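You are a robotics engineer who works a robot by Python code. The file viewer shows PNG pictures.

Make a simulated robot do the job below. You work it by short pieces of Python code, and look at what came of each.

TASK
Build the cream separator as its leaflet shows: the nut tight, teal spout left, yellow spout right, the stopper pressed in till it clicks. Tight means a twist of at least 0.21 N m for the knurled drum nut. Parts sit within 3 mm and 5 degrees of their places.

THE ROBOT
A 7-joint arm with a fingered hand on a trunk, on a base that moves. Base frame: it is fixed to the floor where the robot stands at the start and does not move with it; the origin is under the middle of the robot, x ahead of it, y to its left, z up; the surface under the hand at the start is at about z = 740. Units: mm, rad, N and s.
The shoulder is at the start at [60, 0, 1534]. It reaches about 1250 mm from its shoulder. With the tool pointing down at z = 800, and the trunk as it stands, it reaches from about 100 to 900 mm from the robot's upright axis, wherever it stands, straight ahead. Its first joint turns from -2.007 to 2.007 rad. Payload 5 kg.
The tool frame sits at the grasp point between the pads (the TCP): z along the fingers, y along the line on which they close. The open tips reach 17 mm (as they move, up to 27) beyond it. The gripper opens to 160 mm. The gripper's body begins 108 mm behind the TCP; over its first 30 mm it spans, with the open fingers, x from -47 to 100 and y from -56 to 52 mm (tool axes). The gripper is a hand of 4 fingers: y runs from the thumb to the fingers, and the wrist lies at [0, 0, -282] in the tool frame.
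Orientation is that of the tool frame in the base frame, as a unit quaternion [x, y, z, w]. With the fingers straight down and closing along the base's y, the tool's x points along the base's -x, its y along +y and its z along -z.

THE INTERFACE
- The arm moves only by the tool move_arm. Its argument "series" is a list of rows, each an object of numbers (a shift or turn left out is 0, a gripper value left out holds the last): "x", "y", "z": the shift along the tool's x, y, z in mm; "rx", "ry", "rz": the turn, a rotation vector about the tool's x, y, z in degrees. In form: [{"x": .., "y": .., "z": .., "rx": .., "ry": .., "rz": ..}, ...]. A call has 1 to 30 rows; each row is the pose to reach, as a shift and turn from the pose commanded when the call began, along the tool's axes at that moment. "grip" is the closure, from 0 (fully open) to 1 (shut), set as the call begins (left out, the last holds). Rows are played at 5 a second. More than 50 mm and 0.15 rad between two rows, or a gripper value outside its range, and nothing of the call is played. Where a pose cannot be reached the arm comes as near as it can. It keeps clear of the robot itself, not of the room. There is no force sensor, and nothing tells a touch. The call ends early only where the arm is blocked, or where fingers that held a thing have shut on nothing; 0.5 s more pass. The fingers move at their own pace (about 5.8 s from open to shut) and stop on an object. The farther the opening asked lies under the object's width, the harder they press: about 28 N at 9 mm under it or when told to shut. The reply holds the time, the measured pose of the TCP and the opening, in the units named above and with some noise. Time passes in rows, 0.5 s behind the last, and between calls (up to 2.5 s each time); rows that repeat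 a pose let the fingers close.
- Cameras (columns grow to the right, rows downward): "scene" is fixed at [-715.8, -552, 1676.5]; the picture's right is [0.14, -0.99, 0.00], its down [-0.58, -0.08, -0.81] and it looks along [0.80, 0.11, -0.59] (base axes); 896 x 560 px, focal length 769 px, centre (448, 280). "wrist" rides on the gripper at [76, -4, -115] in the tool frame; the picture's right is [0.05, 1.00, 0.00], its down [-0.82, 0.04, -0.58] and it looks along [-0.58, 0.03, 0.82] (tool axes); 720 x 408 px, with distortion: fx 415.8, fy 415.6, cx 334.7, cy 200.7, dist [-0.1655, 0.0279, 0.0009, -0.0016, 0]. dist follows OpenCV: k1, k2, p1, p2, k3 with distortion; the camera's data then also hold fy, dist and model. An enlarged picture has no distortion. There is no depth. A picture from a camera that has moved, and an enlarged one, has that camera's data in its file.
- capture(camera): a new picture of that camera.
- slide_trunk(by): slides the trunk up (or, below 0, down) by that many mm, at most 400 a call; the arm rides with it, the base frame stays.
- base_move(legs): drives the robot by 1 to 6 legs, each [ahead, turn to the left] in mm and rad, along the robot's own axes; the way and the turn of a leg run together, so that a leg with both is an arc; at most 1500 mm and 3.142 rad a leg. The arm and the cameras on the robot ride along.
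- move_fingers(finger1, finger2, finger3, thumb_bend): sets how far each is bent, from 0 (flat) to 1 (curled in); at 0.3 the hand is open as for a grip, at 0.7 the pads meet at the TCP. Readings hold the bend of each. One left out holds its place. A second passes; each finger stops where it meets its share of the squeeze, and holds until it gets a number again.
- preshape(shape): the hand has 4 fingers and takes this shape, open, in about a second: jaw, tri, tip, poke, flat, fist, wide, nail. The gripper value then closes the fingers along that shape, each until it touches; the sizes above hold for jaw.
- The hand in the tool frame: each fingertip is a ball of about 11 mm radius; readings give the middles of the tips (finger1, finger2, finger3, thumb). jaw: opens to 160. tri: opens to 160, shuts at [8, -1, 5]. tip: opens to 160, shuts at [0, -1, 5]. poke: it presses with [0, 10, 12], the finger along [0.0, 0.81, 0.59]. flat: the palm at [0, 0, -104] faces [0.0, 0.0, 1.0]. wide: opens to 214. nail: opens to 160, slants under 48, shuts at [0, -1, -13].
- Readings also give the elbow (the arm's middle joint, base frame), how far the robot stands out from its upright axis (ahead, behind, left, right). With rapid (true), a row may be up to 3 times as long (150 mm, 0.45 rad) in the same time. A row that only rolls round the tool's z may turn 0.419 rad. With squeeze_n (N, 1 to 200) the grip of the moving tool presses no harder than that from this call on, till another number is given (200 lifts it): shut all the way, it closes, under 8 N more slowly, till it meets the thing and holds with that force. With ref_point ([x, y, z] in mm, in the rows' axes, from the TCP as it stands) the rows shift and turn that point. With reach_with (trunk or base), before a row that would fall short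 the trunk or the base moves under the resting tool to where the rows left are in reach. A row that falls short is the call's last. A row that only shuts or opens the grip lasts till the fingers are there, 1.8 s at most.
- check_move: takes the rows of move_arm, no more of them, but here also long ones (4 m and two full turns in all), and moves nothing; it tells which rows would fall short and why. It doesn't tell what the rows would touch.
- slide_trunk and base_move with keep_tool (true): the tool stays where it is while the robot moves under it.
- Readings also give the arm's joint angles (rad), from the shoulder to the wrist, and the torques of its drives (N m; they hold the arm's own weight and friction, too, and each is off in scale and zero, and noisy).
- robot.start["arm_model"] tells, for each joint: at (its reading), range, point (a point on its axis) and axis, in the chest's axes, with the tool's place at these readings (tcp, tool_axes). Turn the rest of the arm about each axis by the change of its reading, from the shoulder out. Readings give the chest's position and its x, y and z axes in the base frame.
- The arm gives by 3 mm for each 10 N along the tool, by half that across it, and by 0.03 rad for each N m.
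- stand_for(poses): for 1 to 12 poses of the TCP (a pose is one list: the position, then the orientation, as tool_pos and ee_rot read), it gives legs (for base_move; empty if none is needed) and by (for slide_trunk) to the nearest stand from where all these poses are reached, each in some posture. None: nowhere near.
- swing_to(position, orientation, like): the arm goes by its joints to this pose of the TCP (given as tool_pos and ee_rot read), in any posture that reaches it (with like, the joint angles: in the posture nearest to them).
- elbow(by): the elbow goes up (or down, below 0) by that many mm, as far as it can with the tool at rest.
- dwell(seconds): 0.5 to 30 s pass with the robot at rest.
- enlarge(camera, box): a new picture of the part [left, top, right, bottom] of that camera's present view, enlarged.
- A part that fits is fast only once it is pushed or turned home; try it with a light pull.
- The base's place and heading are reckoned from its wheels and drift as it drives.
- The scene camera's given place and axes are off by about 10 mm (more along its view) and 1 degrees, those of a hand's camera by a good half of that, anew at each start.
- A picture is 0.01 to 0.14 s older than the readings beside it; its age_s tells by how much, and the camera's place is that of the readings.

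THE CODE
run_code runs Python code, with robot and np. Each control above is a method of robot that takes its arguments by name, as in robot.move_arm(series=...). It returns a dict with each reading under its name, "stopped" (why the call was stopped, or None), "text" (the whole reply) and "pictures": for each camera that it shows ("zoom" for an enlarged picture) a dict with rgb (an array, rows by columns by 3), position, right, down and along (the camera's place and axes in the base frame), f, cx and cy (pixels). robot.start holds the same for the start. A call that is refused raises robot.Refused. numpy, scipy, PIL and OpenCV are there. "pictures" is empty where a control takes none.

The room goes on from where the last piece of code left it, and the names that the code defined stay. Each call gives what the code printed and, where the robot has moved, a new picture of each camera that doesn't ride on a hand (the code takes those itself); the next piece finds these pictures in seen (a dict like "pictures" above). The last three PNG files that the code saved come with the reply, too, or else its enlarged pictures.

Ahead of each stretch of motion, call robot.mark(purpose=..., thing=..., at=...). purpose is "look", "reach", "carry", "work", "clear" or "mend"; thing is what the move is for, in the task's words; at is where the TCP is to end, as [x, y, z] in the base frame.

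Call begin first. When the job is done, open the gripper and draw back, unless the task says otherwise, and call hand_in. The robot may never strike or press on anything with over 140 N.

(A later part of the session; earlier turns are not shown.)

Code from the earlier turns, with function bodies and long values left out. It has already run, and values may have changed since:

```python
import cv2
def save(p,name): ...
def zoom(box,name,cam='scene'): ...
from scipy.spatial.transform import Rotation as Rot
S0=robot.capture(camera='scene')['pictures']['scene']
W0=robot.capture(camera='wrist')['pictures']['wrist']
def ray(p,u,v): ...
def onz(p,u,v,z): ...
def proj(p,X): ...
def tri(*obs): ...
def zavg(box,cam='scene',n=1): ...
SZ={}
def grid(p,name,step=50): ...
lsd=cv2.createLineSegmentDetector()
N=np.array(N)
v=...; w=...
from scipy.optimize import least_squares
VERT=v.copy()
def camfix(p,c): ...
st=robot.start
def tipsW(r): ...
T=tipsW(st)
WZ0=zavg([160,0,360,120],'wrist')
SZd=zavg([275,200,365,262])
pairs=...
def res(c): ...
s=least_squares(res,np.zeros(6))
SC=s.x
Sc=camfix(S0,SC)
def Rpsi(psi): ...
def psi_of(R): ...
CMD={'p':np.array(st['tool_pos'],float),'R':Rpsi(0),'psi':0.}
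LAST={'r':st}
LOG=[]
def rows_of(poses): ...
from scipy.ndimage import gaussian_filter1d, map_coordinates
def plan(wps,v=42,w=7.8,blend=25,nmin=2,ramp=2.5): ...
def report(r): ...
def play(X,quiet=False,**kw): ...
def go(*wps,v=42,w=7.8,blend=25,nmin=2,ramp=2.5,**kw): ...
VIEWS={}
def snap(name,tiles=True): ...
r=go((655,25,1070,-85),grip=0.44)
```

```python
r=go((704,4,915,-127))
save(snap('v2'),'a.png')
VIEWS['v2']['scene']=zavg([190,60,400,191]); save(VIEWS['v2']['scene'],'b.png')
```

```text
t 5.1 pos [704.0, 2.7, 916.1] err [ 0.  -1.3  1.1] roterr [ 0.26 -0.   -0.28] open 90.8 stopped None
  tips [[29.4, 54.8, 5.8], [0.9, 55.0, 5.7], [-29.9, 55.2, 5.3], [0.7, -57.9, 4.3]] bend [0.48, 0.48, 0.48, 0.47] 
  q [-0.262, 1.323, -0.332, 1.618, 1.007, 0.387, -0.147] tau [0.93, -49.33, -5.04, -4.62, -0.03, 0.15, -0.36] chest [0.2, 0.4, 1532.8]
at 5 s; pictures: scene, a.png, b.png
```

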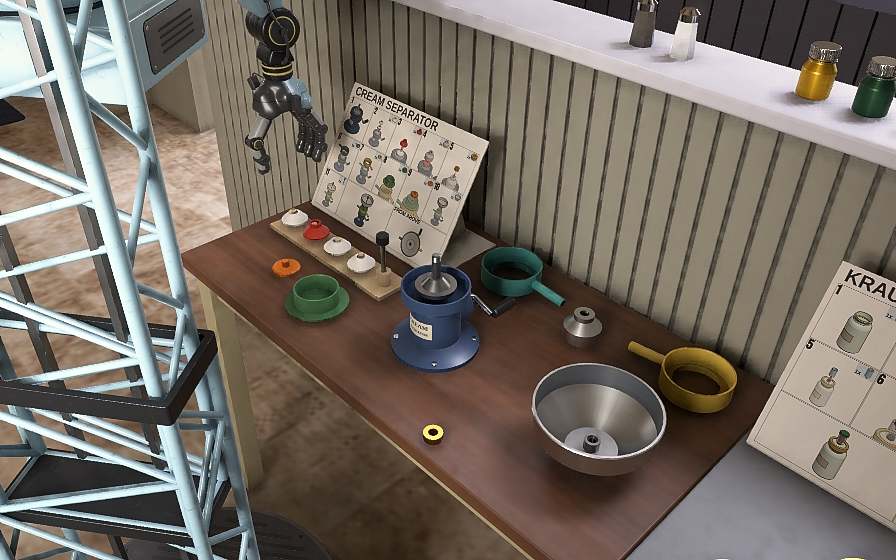

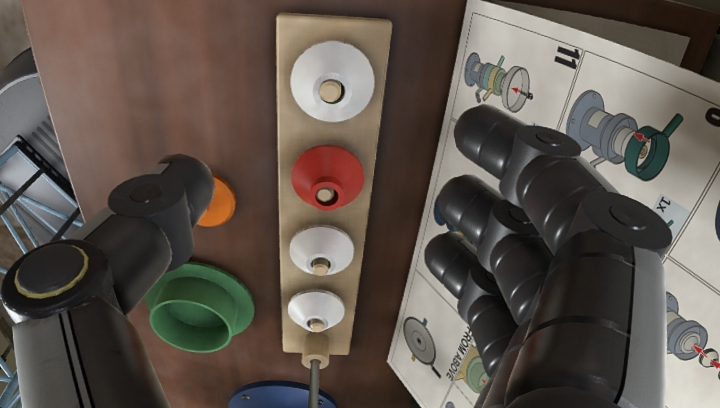

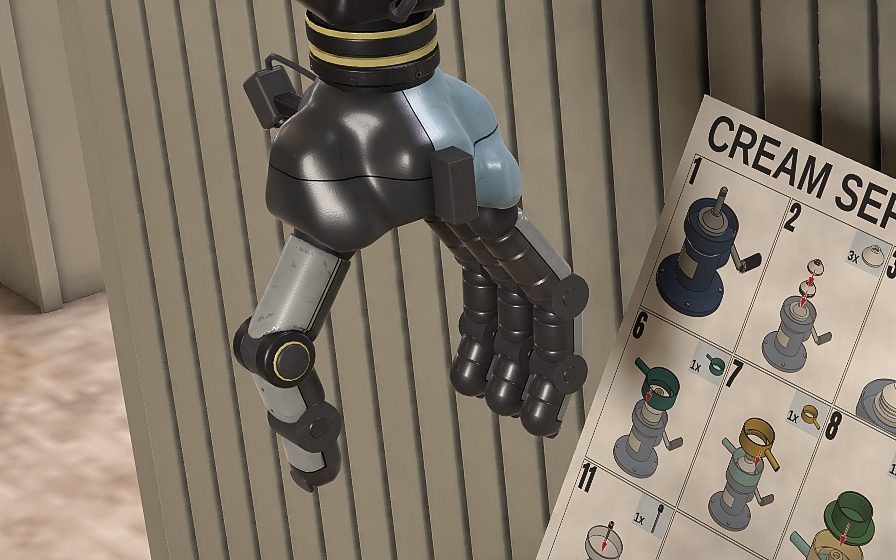

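```python
def mosaic(tiles,f=None):
    f=f or np.median([t['f'] for t in tiles])
    ex=np.array([[-t['cx']/t['f'],-t['cy']/t['f'],(t['rgb'].shape[1]-t['cx'])/t['f'],(t['rgb'].shape[0]-t['cy'])/t['f']] for t in tiles])
    x0,y0=ex[:,:2].min(0);x1,y1=ex[:,2:].max(0);W,H=int((x1-x0)*f),int((y1-y0)*f);cx,cy=-x0*f,-y0*f
    acc=np.zeros((H,W,3),np.float32);ws=np.zeros((H,W),np.float32)
    for t in tiles:
        s=f/t['f'];h,w=t['rgb'].shape[:2]
        M=np.array([[s,0,cx-.5+s*(.5-t['cx'])],[0,s,cy-.5+s*(.5-t['cy'])]])
        wt=np.outer(np.clip(np.minimum(np.arange(h),h-1-np.arange(h))-2,0,60),np.clip(np.minimum(np.arange(w),w-1-np.arange(w))-2,0,60)).astype(np.float32)
        wt=cv2.warpAffine(wt,M,(W,H));acc+=cv2.warpAffine(t['rgb'],M,(W,H),flags=cv2.INTER_CUBIC)*wt[...,None];ws+=wt
    q={k:np.array(tiles[0][k]) for k in('position','right','down','along')}
    q.update(rgb=(acc/np.maximum(ws,1e-6)[...,None]).clip(0,255).astype(np.uint8),f=f,cx=cx,cy=cy,cam=tiles[0]['cam']);return q
MOS={k:mosaic(V['tiles']) for k,V in VIEWS.items()}
MOS['S']=mosaic([zavg([x,y,x+160,y+100]) for y in range(70,480,85) for x in range(170,760,140)])
def sample(p,uv):
    uv=np.asarray(uv,np.float32); return cv2.remap(p['rgb'],uv[...,0]-.5,uv[...,1]-.5,cv2.INTER_CUBIC)
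CAL={'S':SC.copy(),'W':np.zeros(6),'v':{}}
def axes(p): return np.c_[p['right'],p['down'],p['along']]
def fix(p,cal=None,name=None):
    cal=cal or CAL
    if p['cam']=='scene': return camfix(p,cal['S'])
    A=axes(p);c=np.r_[A@cal['W'][:3],A@cal['W'][3:]]
    q=camfix(p,c)
    if name in cal['v']: q=camfix(q,cal['v'][name])
    return q
v1=VIEWS['v1']['full'];v2=VIEWS['v2']['full']
A_=tri((Sc,311,203),(W0,295,148),(v1,467,73))[0];B_=tri((v1,236,260),(v2,388,361))[0];C_=tri((Sc,356,83),(W0,198,345))[0]
print(A_,B_,C_)
e1=(B_-A_)/np.linalg.norm(B_-A_);e2=C_-A_;e2-=e1*(e1@e2);e2/=np.linalg.norm(e2)
def rect(p,O,e1,e2,w,h,s):
    a,b=np.meshgrid(np.arange(0,w,s),np.arange(0,h,s));X=O+a[...,None]*e1+b[...,None]*e2
    return sample(p,proj(p,X.reshape(-1,3)).reshape(*a.shape,2))
O_=A_-10*e1+315*e2
RI={k:rect(fix(m),O_,e1,-e2,370,330,.33) for k,m in MOS.items()}
save({'rgb':cv2.resize(np.vstack([np.hstack([RI['S'],RI['v0']]),np.hstack([RI['v1'],RI['v2']])]),None,fx=.6,fy=.6,interpolation=cv2.INTER_AREA)},'a.png')
save({'rgb':cv2.resize(MOS['v2']['rgb'],None,fx=.5,fy=.5,interpolation=cv2.INTER_AREA)},'b.png')
```

```text
[804.5147  -8.9062 752.3749] [ 556.0534 -330.1284  747.1594] [ 927.1111  -94.5883 1000.7809]
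at 5 s; pictures: a.png, b.png
```

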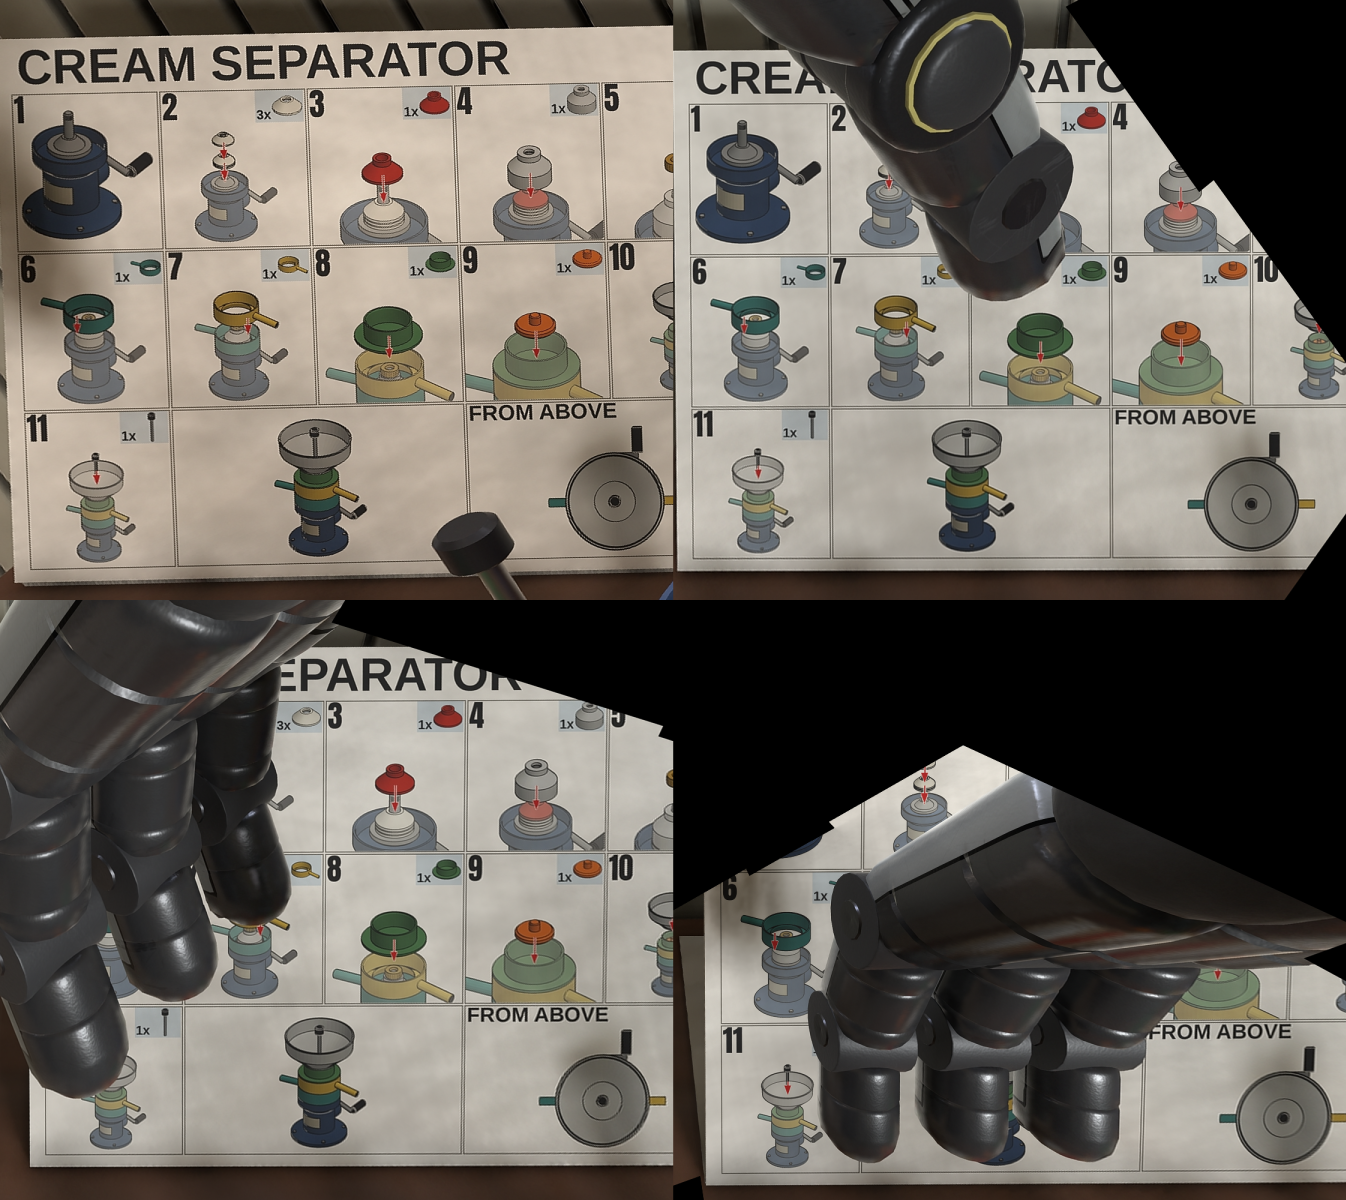

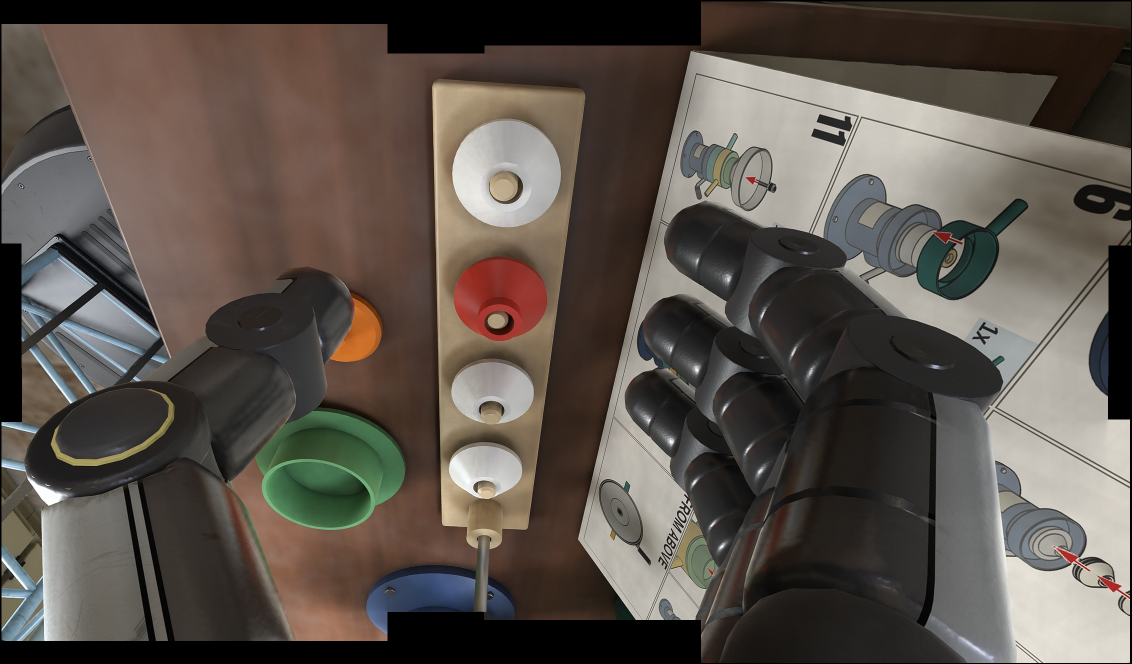

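```python
s_=.33
RI={k:cv2.GaussianBlur(cv2.cvtColor(rect(fix(m),O_,e1,-e2,440,330,s_),cv2.COLOR_RGB2GRAY),(0,0),1.2) for k,m in MOS.items()}
ref=RI['S'];pts=cv2.goodFeaturesToTrack(ref,400,0.05,22).reshape(-1,2).astype(int)
pts=pts[(pts[:,0]>30)&(pts[:,1]>80)&(pts[:,0]<ref.shape[1]-120)&(pts[:,1]<ref.shape[0]-50)]
def ncc(ref,im,x,y,h,R):
    pad=R+h+2;imp=cv2.copyMakeBorder(im,pad,pad,pad,pad,cv2.BORDER_CONSTANT)
    t=ref[y-h:y+h+1,x-h:x+h+1];m=cv2.matchTemplate(imp[y+pad-h-R:y+pad+h+R+1,x+pad-h-R:x+pad+h+R+1],t,cv2.TM_CCOEFF_NORMED)
    j,i=np.unravel_index(m.argmax(),m.shape)
    if min(i,j)==0 or max(i,j)==2*R: return 0,0,0
    f=lambda a,b,c:.5*(a-c)/(a-2*b+c)
    return x+i-R+f(*m[j,i-1:i+2]),y+j-R+f(*m[j-1:j+2,i]),m[j,i]
def toX(q): return O_+q[:,:1]*s_*e1-q[:,1:2]*s_*e2
LF={'S':(np.arange(len(pts)),proj(fix(MOS['S']),toX(pts.astype(float))))}
for k in('v0','v1','v2'):
    m=np.array([ncc(ref,RI[k],x,y,22,70) for x,y in pts]);g=m[:,2]>.85
    H,inl=cv2.findHomography(pts[g].astype(float),m[g,:2],cv2.RANSAC,2.)
    wv=cv2.warpPerspective(RI[k],H,ref.shape[::-1],flags=cv2.INTER_CUBIC|cv2.WARP_INVERSE_MAP)
    m=np.array([ncc(ref,wv,x,y,18,4) for x,y in pts]);g=m[:,2]>.93
    print(k,g.sum(),np.std(m[g,:2]-pts[g],0))
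    q=cv2.perspectiveTransform(m[g,:2][None],H)[0];LF[k]=(np.where(g)[0],proj(fix(MOS[k]),toX(q)))
def rays(p,uv):
    uv=np.atleast_2d(uv);d=p['along']+(uv[:,:1]-p['cx'])/p['f']*p['right']+(uv[:,1:]-p['cy'])/p['f']*p['down'];return d/np.linalg.norm(d,axis=1)[:,None]
n0=np.cross(e1,e2)
def unpack(x,names):
    return {'S':x[:6],'W':x[6:12],'v':{k:x[15+6*i:21+6*i] for i,k in enumerate(names)}}
def base_res(x,names):
    cal=unpack(x,names);c=cal['S']
    o=[(Rot.from_rotvec(c[:3]).apply(VERT)[:2])/0.0005,[c[2]/0.017],c[3:]/10,cal['W'][:3]/.01,cal['W'][3:]/5]
    for k in names: o+=[cal['v'][k][:3]/.0015,cal['v'][k][3:]/.5]
    S=fix(MOS['S'],cal);d=rays(S,LF['S'][1]);n=n0+x[12]*e1+x[13]*e2
    X=S['position']+d*(((A_+x[14]*n0-S['position'])@n)/(d@n))[:,None]
    for k in('v0','v1','v2'):
        i,uv=LF[k];o.append((proj(fix(MOS[k],cal,k),X[i])-uv).ravel()/1.)
    return cal,o
names=['v0','v1','v2']
s=least_squares(lambda x:np.concatenate(base_res(x,names)[1]),np.r_[SC,np.zeros(9+18)],x_scale='jac',loss='soft_l1')
XB=s.x;sd=np.sqrt(np.diag(np.linalg.inv(s.jac.T@s.jac)));print(unpack(XB,names),XB[12:15],sd[:15],np.std(s.fun[48:]))
CAL=unpack(XB,names)
im=VIEWS['v2']['scene']['rgb'].copy()
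for u in proj(fix(VIEWS['v2']['scene']),tipsW(VIEWS['v2']['r'])): cv2.circle(im,tuple(u.astype(int)),22,(0,255,0),1)
save({'rgb':im},'a.png')
im=MOS['v2']['rgb'].copy();p=fix(MOS['v2'])
for X in tipsW(VIEWS['v2']['r']): cv2.circle(im,tuple(proj(p,X)[0].astype(int)),int(11*p['f']/((X-p['position'])@p['along'])),(0,255,0),2)
save({'rgb':cv2.resize(im,None,fx=.5,fy=.5,interpolation=cv2.INTER_AREA)},'b.png')
```

```text
v0 194 [0.1092 0.0859]
v1 183 [0.1145 0.0779]
v2 49 [0.1787 0.1978]
{'S': array([-0.0199, -0.0058,  0.0084,  1.0516,  8.3708, -9.2589]), 'W': array([ -0.0019,  -0.0003,  -0.0161,   2.8608,  -5.9024, -18.7694]), 'v': {'v0': array([ 0.0001, -0.0004,  0.0009, -0.0217, -0.0566,  0.2851]), 'v1': array([ 0.0008, -0.0006,  0.0002,  0.0413,  0.1173, -0.315 ]), 'v2': array([ 0.0003,  0.0011, -0.001 , -0.0221, -0.0748,  0.036 ])}} [ 0.0045 -0.0185 -4.4975] [ 0.0005  0.0005  0.007   5.4672  9.8481 11.2174  0.0012  0.0043  0.0058  1.0286  6.4834  9.1488  0.0061  0.0006  5.7936] 0.07535330253369725
at 5 s; pictures: a.png, b.png
```

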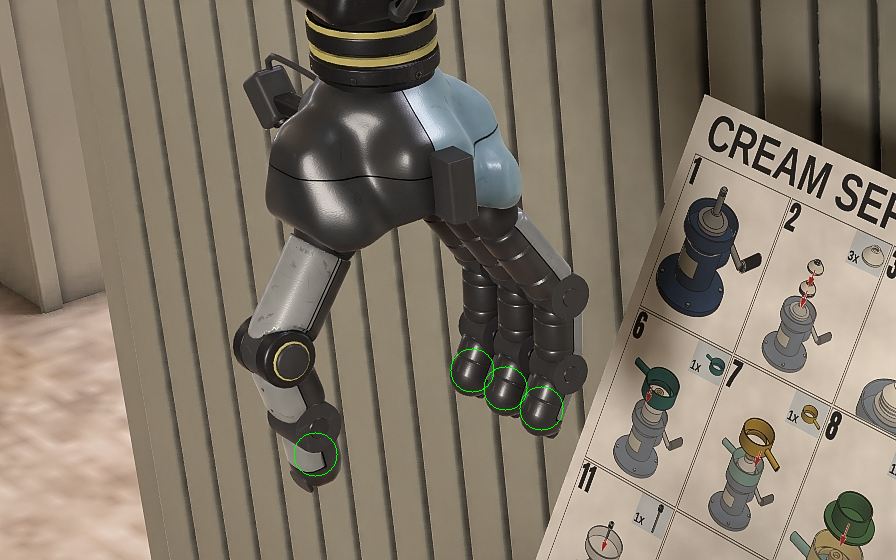

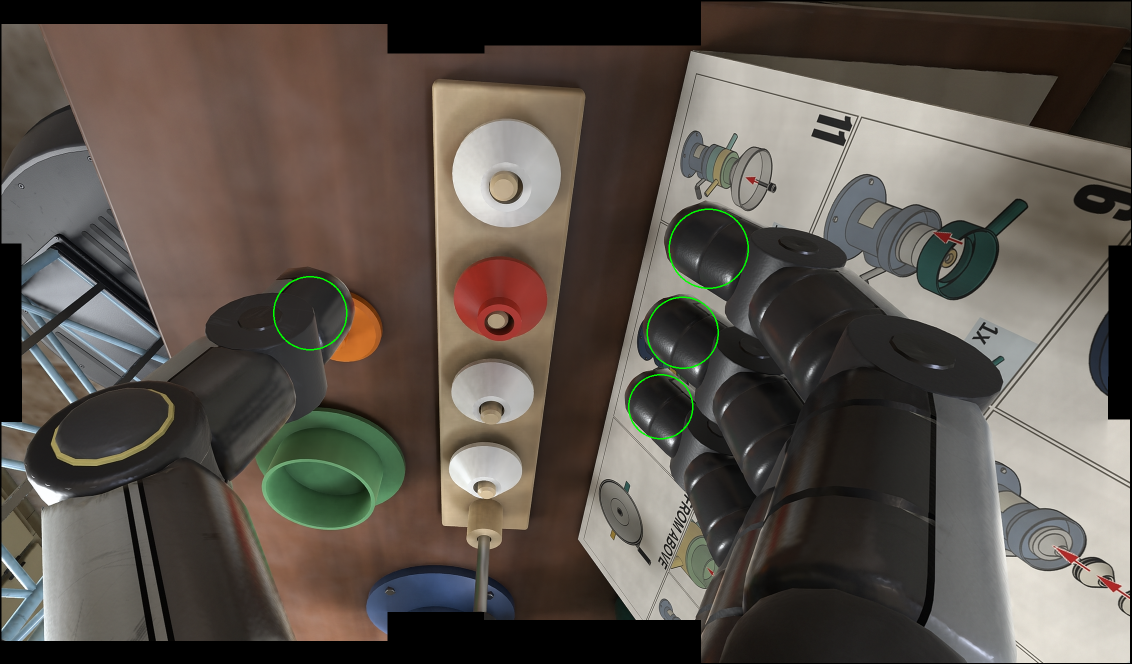

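```python
def edges(p,uv,nrm,R=8,sig=1.0,tw=2,pol=0):
    t=np.arange(-R,R+.01,.25);tan=np.c_[-nrm[:,1],nrm[:,0]]
    pr=np.mean([sample(p,uv[:,None]+t[None,:,None]*nrm[:,None]+k*tan[:,None]).astype(float) for k in np.arange(-tw,tw+.1)],0)
    pr=np.sqrt(pr+4)*16
    g=gaussian_filter1d(pr,sig*4,axis=1,order=1,mode='nearest')*4
    m=np.linalg.norm(g,axis=2)
    if pol: m=m*(np.sign(g.sum(2))==pol)
    i=m.argmax(1);ok=(i>1)&(i<len(t)-2)
    return uv+t[i][:,None]*nrm,m.max(1)*ok
def arc(p,c,r,a0,a1,R=10,n=25,pol=1):
    a=np.radians(np.linspace(a0,a1,n));nr=np.c_[np.cos(a),np.sin(a)];e,m=edges(p,np.array(c)+r*nr,nr,R,pol=pol);return e[m>4]
def show(p,name,pts=(),lines=(),box=None,sc=None):
    im=np.ascontiguousarray(p['rgb']);box=box if box is not None else [0,0,im.shape[1],im.shape[0]]
    x0,y0,x1,y1=[int(t) for t in box];x0=max(x0,0);y0=max(y0,0);im=im[y0:y1,x0:x1];sc=sc or min(1100/im.shape[1],800/im.shape[0])
    im=cv2.resize(im,None,fx=sc,fy=sc,interpolation=cv2.INTER_CUBIC if sc>1 else cv2.INTER_AREA)
    tr=lambda q:(((np.atleast_2d(q)-[x0,y0])*sc-.5)*16).astype(np.int32)
    for l in lines: cv2.polylines(im,[tr(l)],False,(0,255,255),1,cv2.LINE_AA,4)
    for e in pts:
        for u in tr(e): cv2.circle(im,(int(u[0]),int(u[1])),20,(0,255,0),-1,cv2.LINE_AA,4)
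    if name: save({'rgb':im},name)
    return im
m=MOS['v2'];sz=VIEWS['v2']['scene'];s1=VIEWS['v1']['scene'];s0=SZ['hand']
BALL=[(m,'v2',0,arc(m,(1412,482),82,130,285)),(m,'v2',1,arc(m,(1362,662),72,190,290)),(m,'v2',2,arc(m,(1316,806),66,140,270)),(m,'v2',3,arc(m,(622,618),84,280,400))]
BALL+=[(sz,'v2',0,arc(sz,(471,376),21,80,190,5)),(sz,'v2',1,arc(sz,(506,395),21,80,170,5)),(sz,'v2',2,arc(sz,(541,414),21,80,170,5)),(sz,'v2',3,arc(sz,(317,462),23,-10,60,5))]
BALL+=[(s1,'v1',1,arc(s1,(489,395),25,70,180,5)),(s1,'v1',2,arc(s1,(562,398),25,80,180,5)),(s1,'v1',2,arc(s1,(562,398),25,0,30,5,n=8))]
BALL+=[(s0,'v0',0,arc(s0,(190,360),30,5,120,6)),(s0,'v0',1,arc(s0,(226,332),29,5,90,6)),(s0,'v0',2,arc(s0,(262,303),29,0,90,6)),(s0,'v0',3,arc(s0,(716,365),34,70,160,6))]
show(m,'a.png',[b[3] for b in BALL[:4]],box=[450,350,1600,950]);show(sz,'b.png',[b[3] for b in BALL[4:8]],box=[250,320,620,520])
show(MOS['v0'],'c.png',sc=.5)
```

```text
at 5 s; pictures: a.png, b.png, c.png
```

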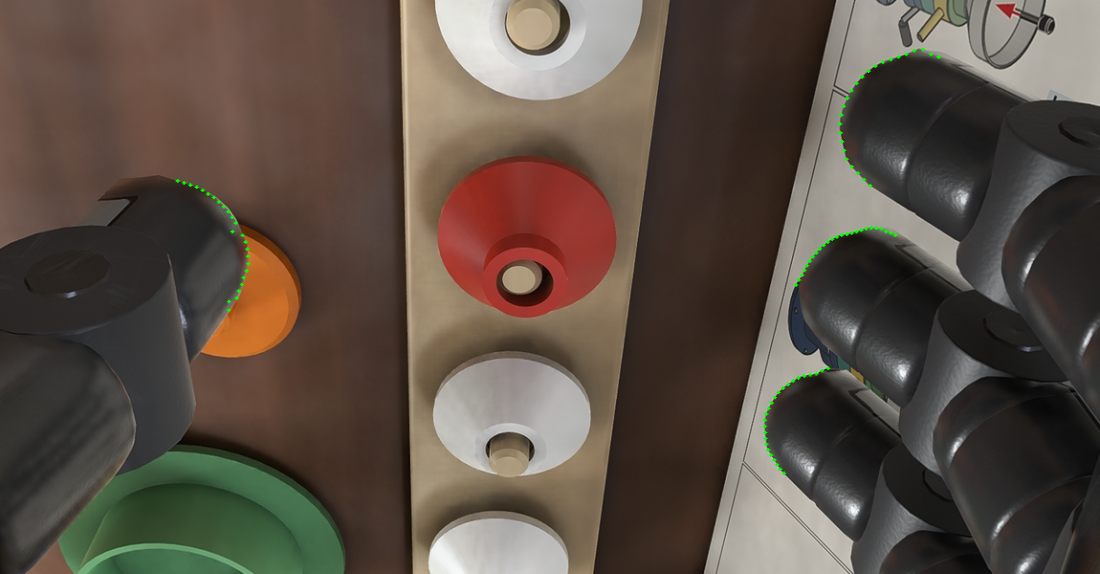

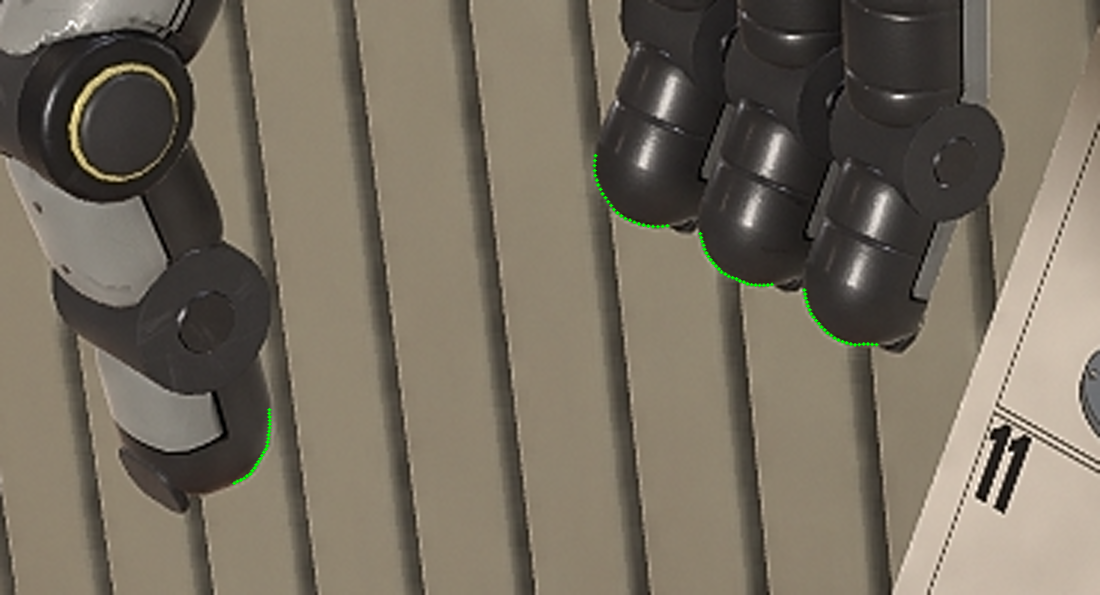

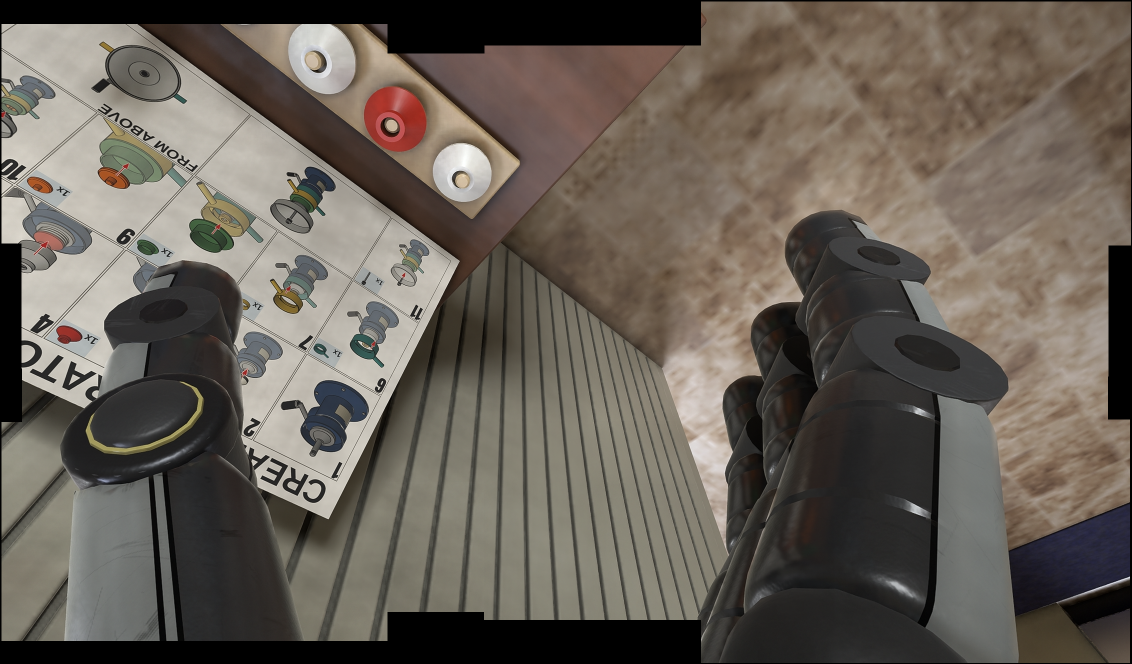

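```python
m0=MOS['v0']
BALL+=[(m0,'v0',0,arc(m0,(1660,505),86,170,280)),(m0,'v0',1,arc(m0,(1578,680),75,170,280)),(m0,'v0',2,arc(m0,(1510,815),64,170,270)),(m0,'v0',3,arc(m0,(395,610),88,280,360))]
def ball_res(cal,rad):
    o=[]
    for p,k,i,e in BALL:
        q=fix(p,cal);X=tipsW(VIEWS[k]['r'])[i]-q['position'];d=np.linalg.norm(np.cross(rays(q,e),X),axis=1)-rad[int(i==3)]
        o.append(np.clip(d,-30,30)/(0.5*np.sqrt(len(e)/2)))
    return o
def f(x):
    cal,o=base_res(x,names);return np.concatenate(o+ball_res(cal,x[-2:])+[(x[-2:]-[11,12])/.7])
s=least_squares(f,np.r_[SC,np.zeros(9+18),11,12],x_scale='jac',method='lm')
XB=s.x;sd=np.sqrt(np.diag(np.linalg.inv(s.jac.T@s.jac)));CAL=unpack(XB,names);print(CAL,XB[-2:],'\n',sd[:12],s.cost)
print([round(float(np.mean(b)*0.5*np.sqrt(len(b)/2)),2) for b in ball_res(CAL,XB[-2:])])
F={k:fix(m,name=k) for k,m in MOS.items()}
print(tri((fix(SZd),206,86),(fix(WZ0),491,307),(F['v2'],1007,378)))
print(tri((fix(SZd),401,209),(fix(WZ0),323,176),(F['v2'],995,642)))
print(tri((fix(SZd),605,343),(fix(WZ0),135,20),(F['v2'],982,832)))
show(F['v2'],'a.png',box=[850,200,1200,720]);show(F['v2'],'b.png',box=[850,680,1200,1200])
```

```text
{'S': array([ -0.0203,  -0.006 ,   0.0152,  14.4404,   3.0528, -11.2632]), 'W': array([ -0.0021,   0.0032,  -0.0216,   2.1853,  -4.6777, -19.2473]), 'v': {'v0': array([-0.0004, -0.0004,  0.001 ,  0.1604, -0.4227, -0.1878]), 'v1': array([ 0.0004, -0.001 ,  0.0003,  0.1937,  0.0498, -0.2619]), 'v2': array([-0.0006,  0.0008, -0.001 ,  0.0837,  0.2078,  1.1094])}} [11.1611 12.2819] 
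 [0.0005 0.0005 0.0023 2.2005 3.3504 1.0398 0.001  0.0017 0.0019 0.4075 0.2943 0.4393] 69.66111635495714
[0.65, 0.06, 0.48, -0.31, 0.2, -0.26, -0.02, -0.07, 0.65, 0.96, 0.59, -0.35, -0.69, -0.74, 0.1, 0.29, -0.79, -1.0, 0.35]
(array([699.3353,   1.1003, 791.5207]), [np.float64(0.5301341142228767), np.float64(0.6532034734361283), np.float64(0.5004298223681741)])
(array([653.1506, -62.4872, 791.9538]), [np.float64(0.1833284070769734), np.float64(0.18130043109824662), np.float64(0.12811710037103574)])
(array([ 605.7647, -125.356 ,  790.7521]), [np.float64(0.930057282443146), np.float64(0.8503642516840298), np.float64(0.7976825027214303)])
at 5 s; pictures: a.png, b.png
```

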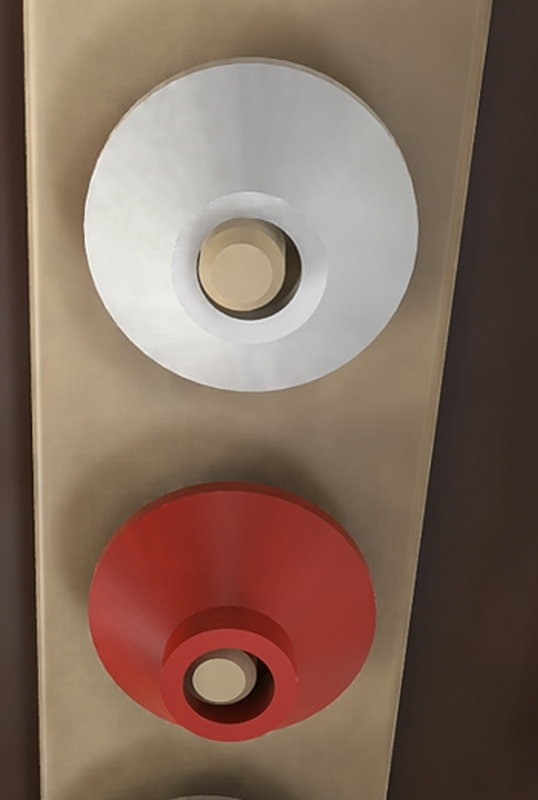

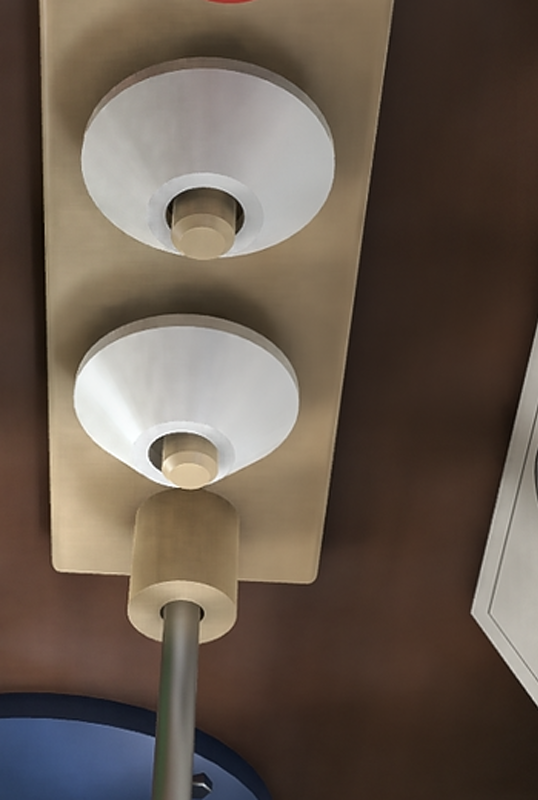

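```python
def fix(p,cal=None,name=None):
    cal=cal or CAL
    if p['cam']=='scene':
        q=camfix(p,cal['S']);q['f']=p['f']*(1+cal.get('fs',0));return q
    A=axes(p);c=np.r_[A@cal['W'][:3],A@cal['W'][3:]]
    q=camfix(p,c);q['f']=p['f']*(1+cal.get('fw',0))
    if name in cal['v']: q=camfix(q,cal['v'][name])
    return q
def unpack(x,names):
    return {'S':x[:6],'W':x[6:12],'fs':x[15],'fw':x[16],'rad':x[17:19],'v':{k:x[19+6*i:25+6*i] for i,k in enumerate(names)}}
FS=1e-2
def base_res(x,names):
    cal=unpack(x,names);c=cal['S']
    o=[(Rot.from_rotvec(c[:3]).apply(VERT)[:2])/[0.002,.0005],[c[2]/0.017],axes(S0).T@c[3:]/[10,10,25],cal['W'][:3]/.012,cal['W'][3:]/[6,6,15],x[15:17]/FS,(x[17:19]-[11,12])/.5]
    for k in names: o+=[cal['v'][k][:3]/.0015,cal['v'][k][3:]/.5]
    S=fix(MOS['S'],cal);d=rays(S,LF['S'][1]);n=n0+x[12]*e1+x[13]*e2
    X=S['position']+d*(((A_+x[14]*n0-S['position'])@n)/(d@n))[:,None]
    for k in('v0','v1','v2'):
        i,uv=LF[k];o.append((proj(fix(MOS[k],cal,k),X[i])-uv).ravel()/.5)
    return cal,o+ball_res(cal,x[17:19])
for FS in(1e-2,1e-5):
    s=least_squares(lambda x:np.concatenate(base_res(x,names)[1]),np.r_[SC,np.zeros(11),11,12,np.zeros(18)],x_scale='jac',method='lm')
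    XB=s.x;sd=np.sqrt(np.diag(np.linalg.inv(s.jac.T@s.jac)));CAL=unpack(XB,names);print(CAL,'\n',sd[:19],s.cost,[round(float(np.sum(np.square(o))),1) for o in base_res(XB,names)[1]])
```

```text
{'S': array([ -0.0203,  -0.0067,   0.0156,  11.7754,   2.2255, -10.3448]), 'W': array([ -0.0023,   0.0038,  -0.0217,   2.0857,  -4.6681, -19.4397]), 'fs': np.float64(0.0023068539544299905), 'fw': np.float64(0.0006127506569030711), 'rad': array([11.1006, 12.2399]), 'v': {'v0': array([-0.0005, -0.0004,  0.001 ,  0.1975, -0.6359, -0.2345]), 'v1': array([ 0.0002, -0.0012,  0.0002,  0.1755,  0.1354, -0.4147]), 'v2': array([-0.0002,  0.0006, -0.001 ,  0.1244,  0.0474,  1.1113])}} 
 [0.0005 0.001  0.0024 5.2475 3.7226 3.2624 0.001  0.0016 0.002  0.3838 0.2671 0.4788 0.002  0.0007 0.5864 0.0044 0.0006 0.2136 0.2338] 66.97233496627518 [1.2, 0.8, 0.4, 3.4, 2.4, 0.1, 0.3, 0.7, 2.0, 0.7, 0.9, 0.7, 5.0, 6.9, 4.8, 5.0, 7.2, 2.8, 3.3, 2.7, 3.8, 1.0, 1.1, 0.2, 18.3, 16.4, 6.3, 3.4, 5.8, 6.8, 1.3, 1.8, 5.4, 9.8, 1.3]
{'S': array([ -0.0204,  -0.0064,   0.0152,  14.2145,   3.1034, -11.6899]), 'W': array([ -0.0022,   0.0037,  -0.0216,   2.1005,  -4.6516, -19.4043]), 'fs': np.float64(1.9964644376947993e-09), 'fw': np.float64(1.8550553354334624e-07), 'rad': array([11.1014, 12.2254]), 'v': {'v0': array([-0.0002, -0.0007,  0.0011,  0.1558, -0.6104, -0.249 ]), 'v1': array([ 0.0004, -0.0013,  0.0002,  0.1782,  0.06  , -0.4128]), 'v2': array([ 0.0001,  0.0008, -0.0011,  0.1823,  0.0793,  1.154 ])}} 
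 [0.0004 0.0009 0.0023 2.4507 3.2686 1.3019 0.0009 0.0016 0.0019 0.371  0.2632 0.429  0.002  0.0007 0.5662 0.     0.     0.2134 0.2306] 67.56340185438201 [1.5, 0.8, 0.6, 3.4, 2.4, 0.0, 0.2, 0.8, 1.8, 0.8, 0.8, 0.8, 5.5, 7.1, 5.0, 4.9, 7.2, 2.8, 3.3, 2.6, 3.9, 0.9, 1.1, 0.3, 18.0, 16.2, 6.3, 3.6, 5.8, 6.9, 1.4, 1.8, 5.5, 10.0, 1.3]
at 5 s; pictures: none, as the robot has not moved
```

```python
F={k:fix(m,name=k) for k,m in MOS.items()}
def circ(c,r,z,a): return np.c_[c[0]+r*np.cos(a),c[1]+r*np.sin(a),np.full(len(a),float(z))]
def angs(p,c,arcs,step=5):
    a0=np.arctan2(p['position'][1]-c[1],p['position'][0]-c[0]);return a0+np.radians(np.concatenate([np.arange(a,b+.1,step) for a,b in arcs]))
def cnorm(p,c,r,z,a):
    uv=proj(p,circ(c,r,z,a));t=proj(p,circ(c,r,z,a+1e-3))-uv;t/=np.linalg.norm(t,axis=1)[:,None];return uv,np.c_[-t[:,1],t[:,0]]
def fitc(c,circles,obs,Rs=(10,5,3,3),fixed=(),thr=2,name=None,verbose=True,fixc=False):
    """circles {n:[r,z]}, obs [(pic,n,arcs)]; arcs in degrees from the side facing the camera (ccw from above)"""
    ks=list(circles);x=np.r_[c[:2],np.ravel([circles[k] for k in ks])].astype(float)
    free=np.ones(len(x),bool)
    if fixc: free[:2]=False
    for i,k in enumerate(ks):
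        if k+'.r' in fixed or 'r' in fixed: free[2+2*i]=False
        if k+'.z' in fixed or 'z' in fixed: free[3+2*i]=False
    get=lambda x,k:x[2+2*ks.index(k):4+2*ks.index(k)]
    for R in Rs:
        E=[]
        for p,k,arcs in obs:
            a=angs(p,x,arcs);uv,n=cnorm(p,x,*get(x,k),a);e,m=edges(p,uv,n,R);g=m>thr;E.append((p,k,a[g],e[g],n[g]))
        def f(y):
            z=x.copy();z[free]=y
            return np.concatenate([((proj(p,circ(z,*get(z,k),a))-e)*n).sum(1) for p,k,a,e,n in E if len(a)]+[(y-x[free])*.02])
        s=least_squares(f,x[free],loss='cauchy',f_scale=max(.5,R/5));x[free]=s.x
    out={k:get(x,k).copy() for k in ks}
    if verbose: print('c',x[:2].round(2),{k:v.round(2).tolist() for k,v in out.items()},'med',np.median(abs(s.fun)).round(2),'in',np.mean(abs(s.fun)<1).round(2))
    if name:
        ims=[];seenp=[]
        for p,*_ in obs:
            if any(p is q for q in seenp): continue
            seenp.append(p);L=[proj(p,circ(x,*out[k],np.linspace(0,2*np.pi,80))) for k in ks];A=np.vstack(L);m=(A.max(0)+A.min(0))/2;h=(A.max(0)-A.min(0)).max()*.6
            im=show(p,None,[e for q,k,a,e,n in E if q is p and len(e)],L,np.r_[m-h,m+h],sc=500/(2*h));o=np.zeros((505,505,3),np.uint8);im=im[:505,:505];o[:im.shape[0],:im.shape[1]]=im;ims.append(o)
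        if len(ims)==4: ims=[np.vstack(ims[:2]),np.vstack(ims[2:])]
        save({'rgb':np.hstack(ims)},name)
    return x[:2].copy(),out
NEAR=[(-75,75)];FAR=[(110,250)];ALL=[(0,355)]
c,o=fitc([699,0],{'rb':[28,767],'rt':[28,770],'h':[8.5,785]},[(F['S'],'rb',NEAR),(F['S'],'rt',NEAR),(F['v2'],'rt',FAR),(F['v2'],'rb',NEAR),(F['v2'],'h',ALL),(F['v1'],'rt',FAR),(F['v1'],'rb',NEAR),(F['v1'],'h',ALL),(F['v0'],'rt',FAR),(F['v0'],'rb',NEAR),(F['v0'],'h',NEAR),(F['S'],'h',[(-20,120)])],Rs=(8,5,3,2,2),name='a.png')
```

```text
c [699.88  -0.32] {'rb': [28.6, 765.69], 'rt': [28.78, 769.84], 'h': [8.65, 785.74]} med 0.02 in 0.98
at 5 s; pictures: a.png
```

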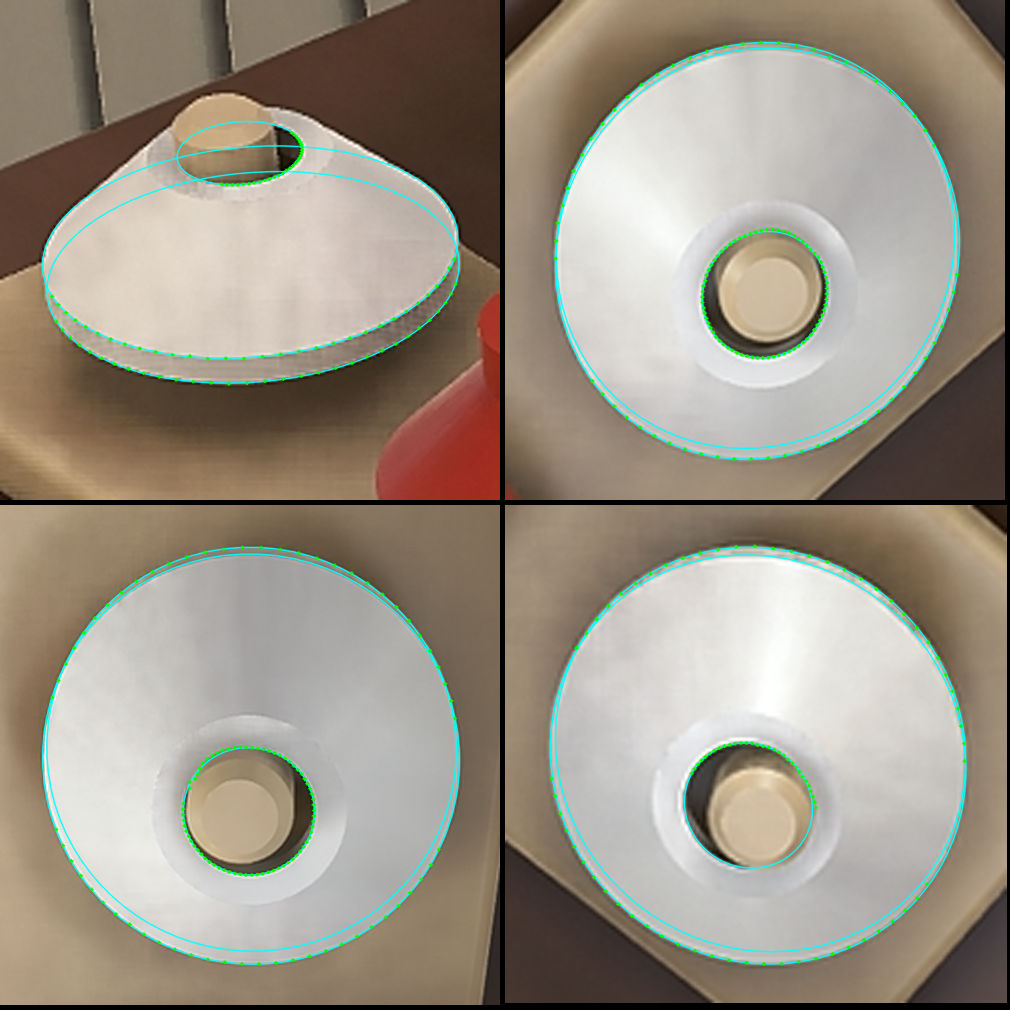

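```python
P={'w1':(c,o)}
def discobs(vs): return [(F['S'],'rb',NEAR),(F['S'],'rt',NEAR)]+sum([[(F[k],'rt',[(-120,120)]),(F[k],'rb',NEAR),(F[k],'h',NEAR)] for k in vs],[])
P['w2']=fitc([605.7,-125.4],o,discobs(['v1','v2']))
P['w3']=fitc([558.7,-187],o,discobs(['v1','v2']))
P['red']=fitc([654,-63],{**o,'h':[8.6,795]},discobs(['v1','v2']))
print(onz(F['S'],*(np.array([316.5,286.5])-[448,280])/769.3*F['S']['f']+[F['S']['cx'],F['S']['cy']],785),tri((fix(dict(S0,cam='scene')),316.5,287),(F['v2'],637,990)))
P['green']=fitc([445,-135],{'t':[42,782],'ti':[39,782],'ft':[58,746]},[(F['S'],'t',ALL),(F['S'],'ti',ALL),(F['v2'],'t',ALL),(F['v2'],'ti',ALL),(F['v1'],'t',ALL),(F['v1'],'ti',ALL),(F['S'],'ft',NEAR),(F['v2'],'ft',NEAR),(F['v1'],'ft',NEAR)],Rs=(25,15,8,5,3,2),name='a.png')
sb=fix(SZ['sepBase']);stp=fix(SZ['sepTop'])
print(tri((sb,135,267),(F['v2'],978,1180)))
save(SZ['green'],'b.png')
```

```text
c [ 606.86 -124.29] {'rb': [28.69, 765.88], 'rt': [28.81, 766.03], 'h': [8.56, 785.64]} med 0.02 in 0.93
c [ 556.74 -188.38] {'rb': [28.68, 765.89], 'rt': [28.77, 766.0], 'h': [8.59, 785.84]} med 0.02 in 0.95
c [654.05 -63.26] {'rb': [28.88, 770.0], 'rt': [28.73, 769.84], 'h': [8.95, 797.38]} med 0.36 in 0.71
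[ 441.4301 -130.1258  785.    ] (array([ 440.6822, -129.2672,  783.8745]), [np.float64(0.9902421880184715), np.float64(0.9902421880184903)])
c [ 439.26 -128.04] {'t': [42.06, 784.21], 'ti': [42.06, 784.21], 'ft': [59.27, 746.95]} med 0.56 in 0.68
(array([ 424.0666, -323.2584,  738.9415]), [np.float64(41.90260933242579), np.float64(41.90260933242582)])
at 5 s; pictures: a.png, b.png
```

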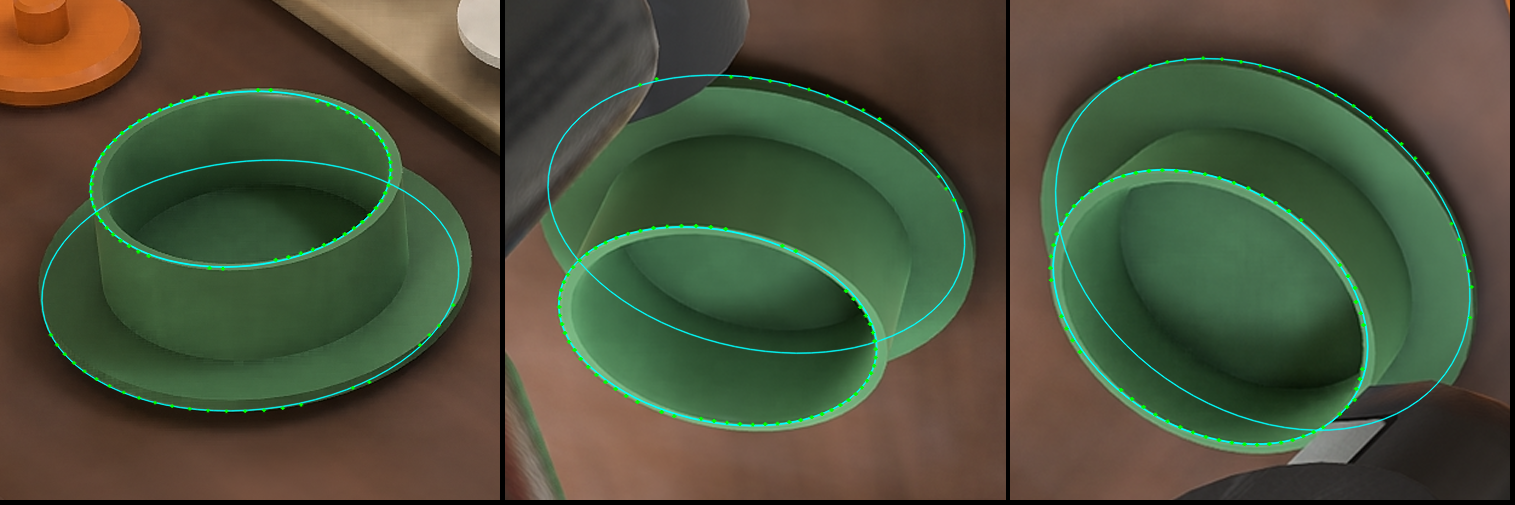

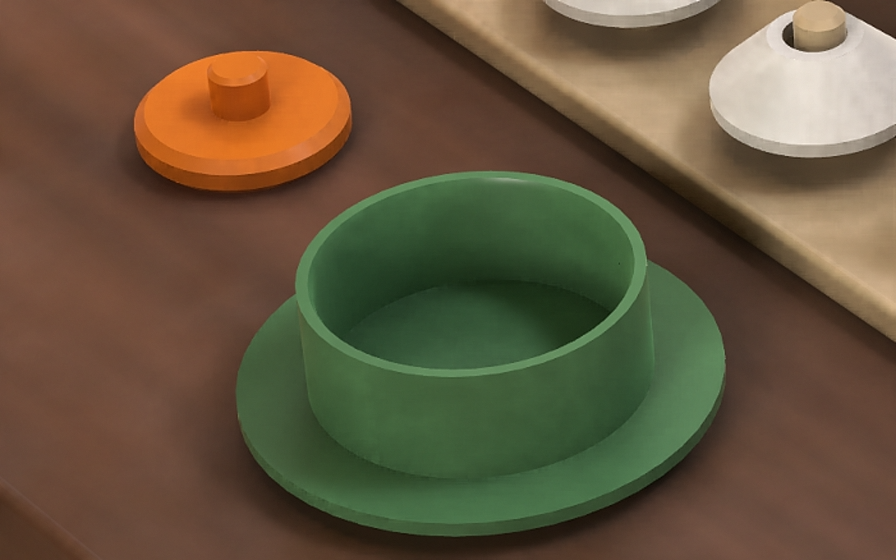

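```python
P['green']=fitc([439.8,-129.2],{'t':[43.3,784.2],'ti':[40.3,784.2],'ft':[61,751],'fb':[61,747]},sum([[(F[k],'t',ALL),(F[k],'ti',ALL),(F[k],'ft',NEAR),(F[k],'fb',NEAR)] for k in('S','v1','v2')],[]),Rs=(3,2,2))
def pc(p,pts,z):
    X=np.array([onz(p,u,v,z) for u,v in pts])[:,:2];A=np.c_[2*X,np.ones(len(X))];s=np.linalg.lstsq(A,(X**2).sum(1),rcond=None)[0];return s[:2],np.sqrt(s[2]+s[:2]@s[:2])
def rz(p,c,pts,z0=800):
    f=lambda x:[np.linalg.norm(onz(p,u,v,x[1])[:2]-c[:2])-x[0] for u,v in pts]
    s=least_squares(f,[30,z0]);return s.x
c,r_=pc(sb,[(97,310),(430,517),(758,310),(200,155),(640,455)],748);print(c,r_)
c,o=fitc(c,{'ft':[r_,748],'fb':[r_,740]},[(sb,'ft',[(-135,130)]),(sb,'fb',NEAR),(F['v2'],'ft',[(-80,80)]),(F['v2'],'fb',NEAR)],Rs=(8,5,3,2),name='a.png')
for n,pts in dict(cupo=[(155,285),(418,447),(681,285),(300,152)],cupi=[(168,285),(418,439),(668,285)],cupb=[(420,526),(200,450),(640,450)],plate=[(261,285),(418,377),(576,285)],plateb=[(420,402),(300,370),(540,368)],coneb=[(308,285),(418,348),(528,285)],conet=[(369,229),(419,258),(470,229)],spb=[(385,229),(419,249),(454,229)],spc=[(385,72),(420,91),(455,72)],spt=[(394,64),(420,79),(447,64),(420,49)],thr=[(385,106),(420,126),(454,106)]).items(): print(n,rz(stp,c,pts,860))
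```

```text
c [ 439.65 -129.7 ] {'t': [43.58, 784.14], 'ti': [40.48, 784.12], 'ft': [61.44, 752.48], 'fb': [61.33, 748.35]} med 0.01 in 0.98
[ 370.906  -374.3337] 80.14036229373106
c [ 367.26 -375.08] {'ft': [81.17, 751.62], 'fb': [81.13, 742.7]} med 0.01 in 1.0
cupo [ 61.3567 876.3516]
cupi [ 58.3217 876.2739]
cupb [ 59.9779 852.6481]
plate [ 36.7034 877.4545]
plateb [ 36.6486 870.2452]
coneb [ 25.6426 877.45  ]
conet [ 75.7559 836.2298]
spb [ 62.9363 846.0892]
spc [ 63.55   892.1542]
spt [ 16.3654 928.0878]
thr [ 61.3171 883.6853]
at 5 s; pictures: a.png
```

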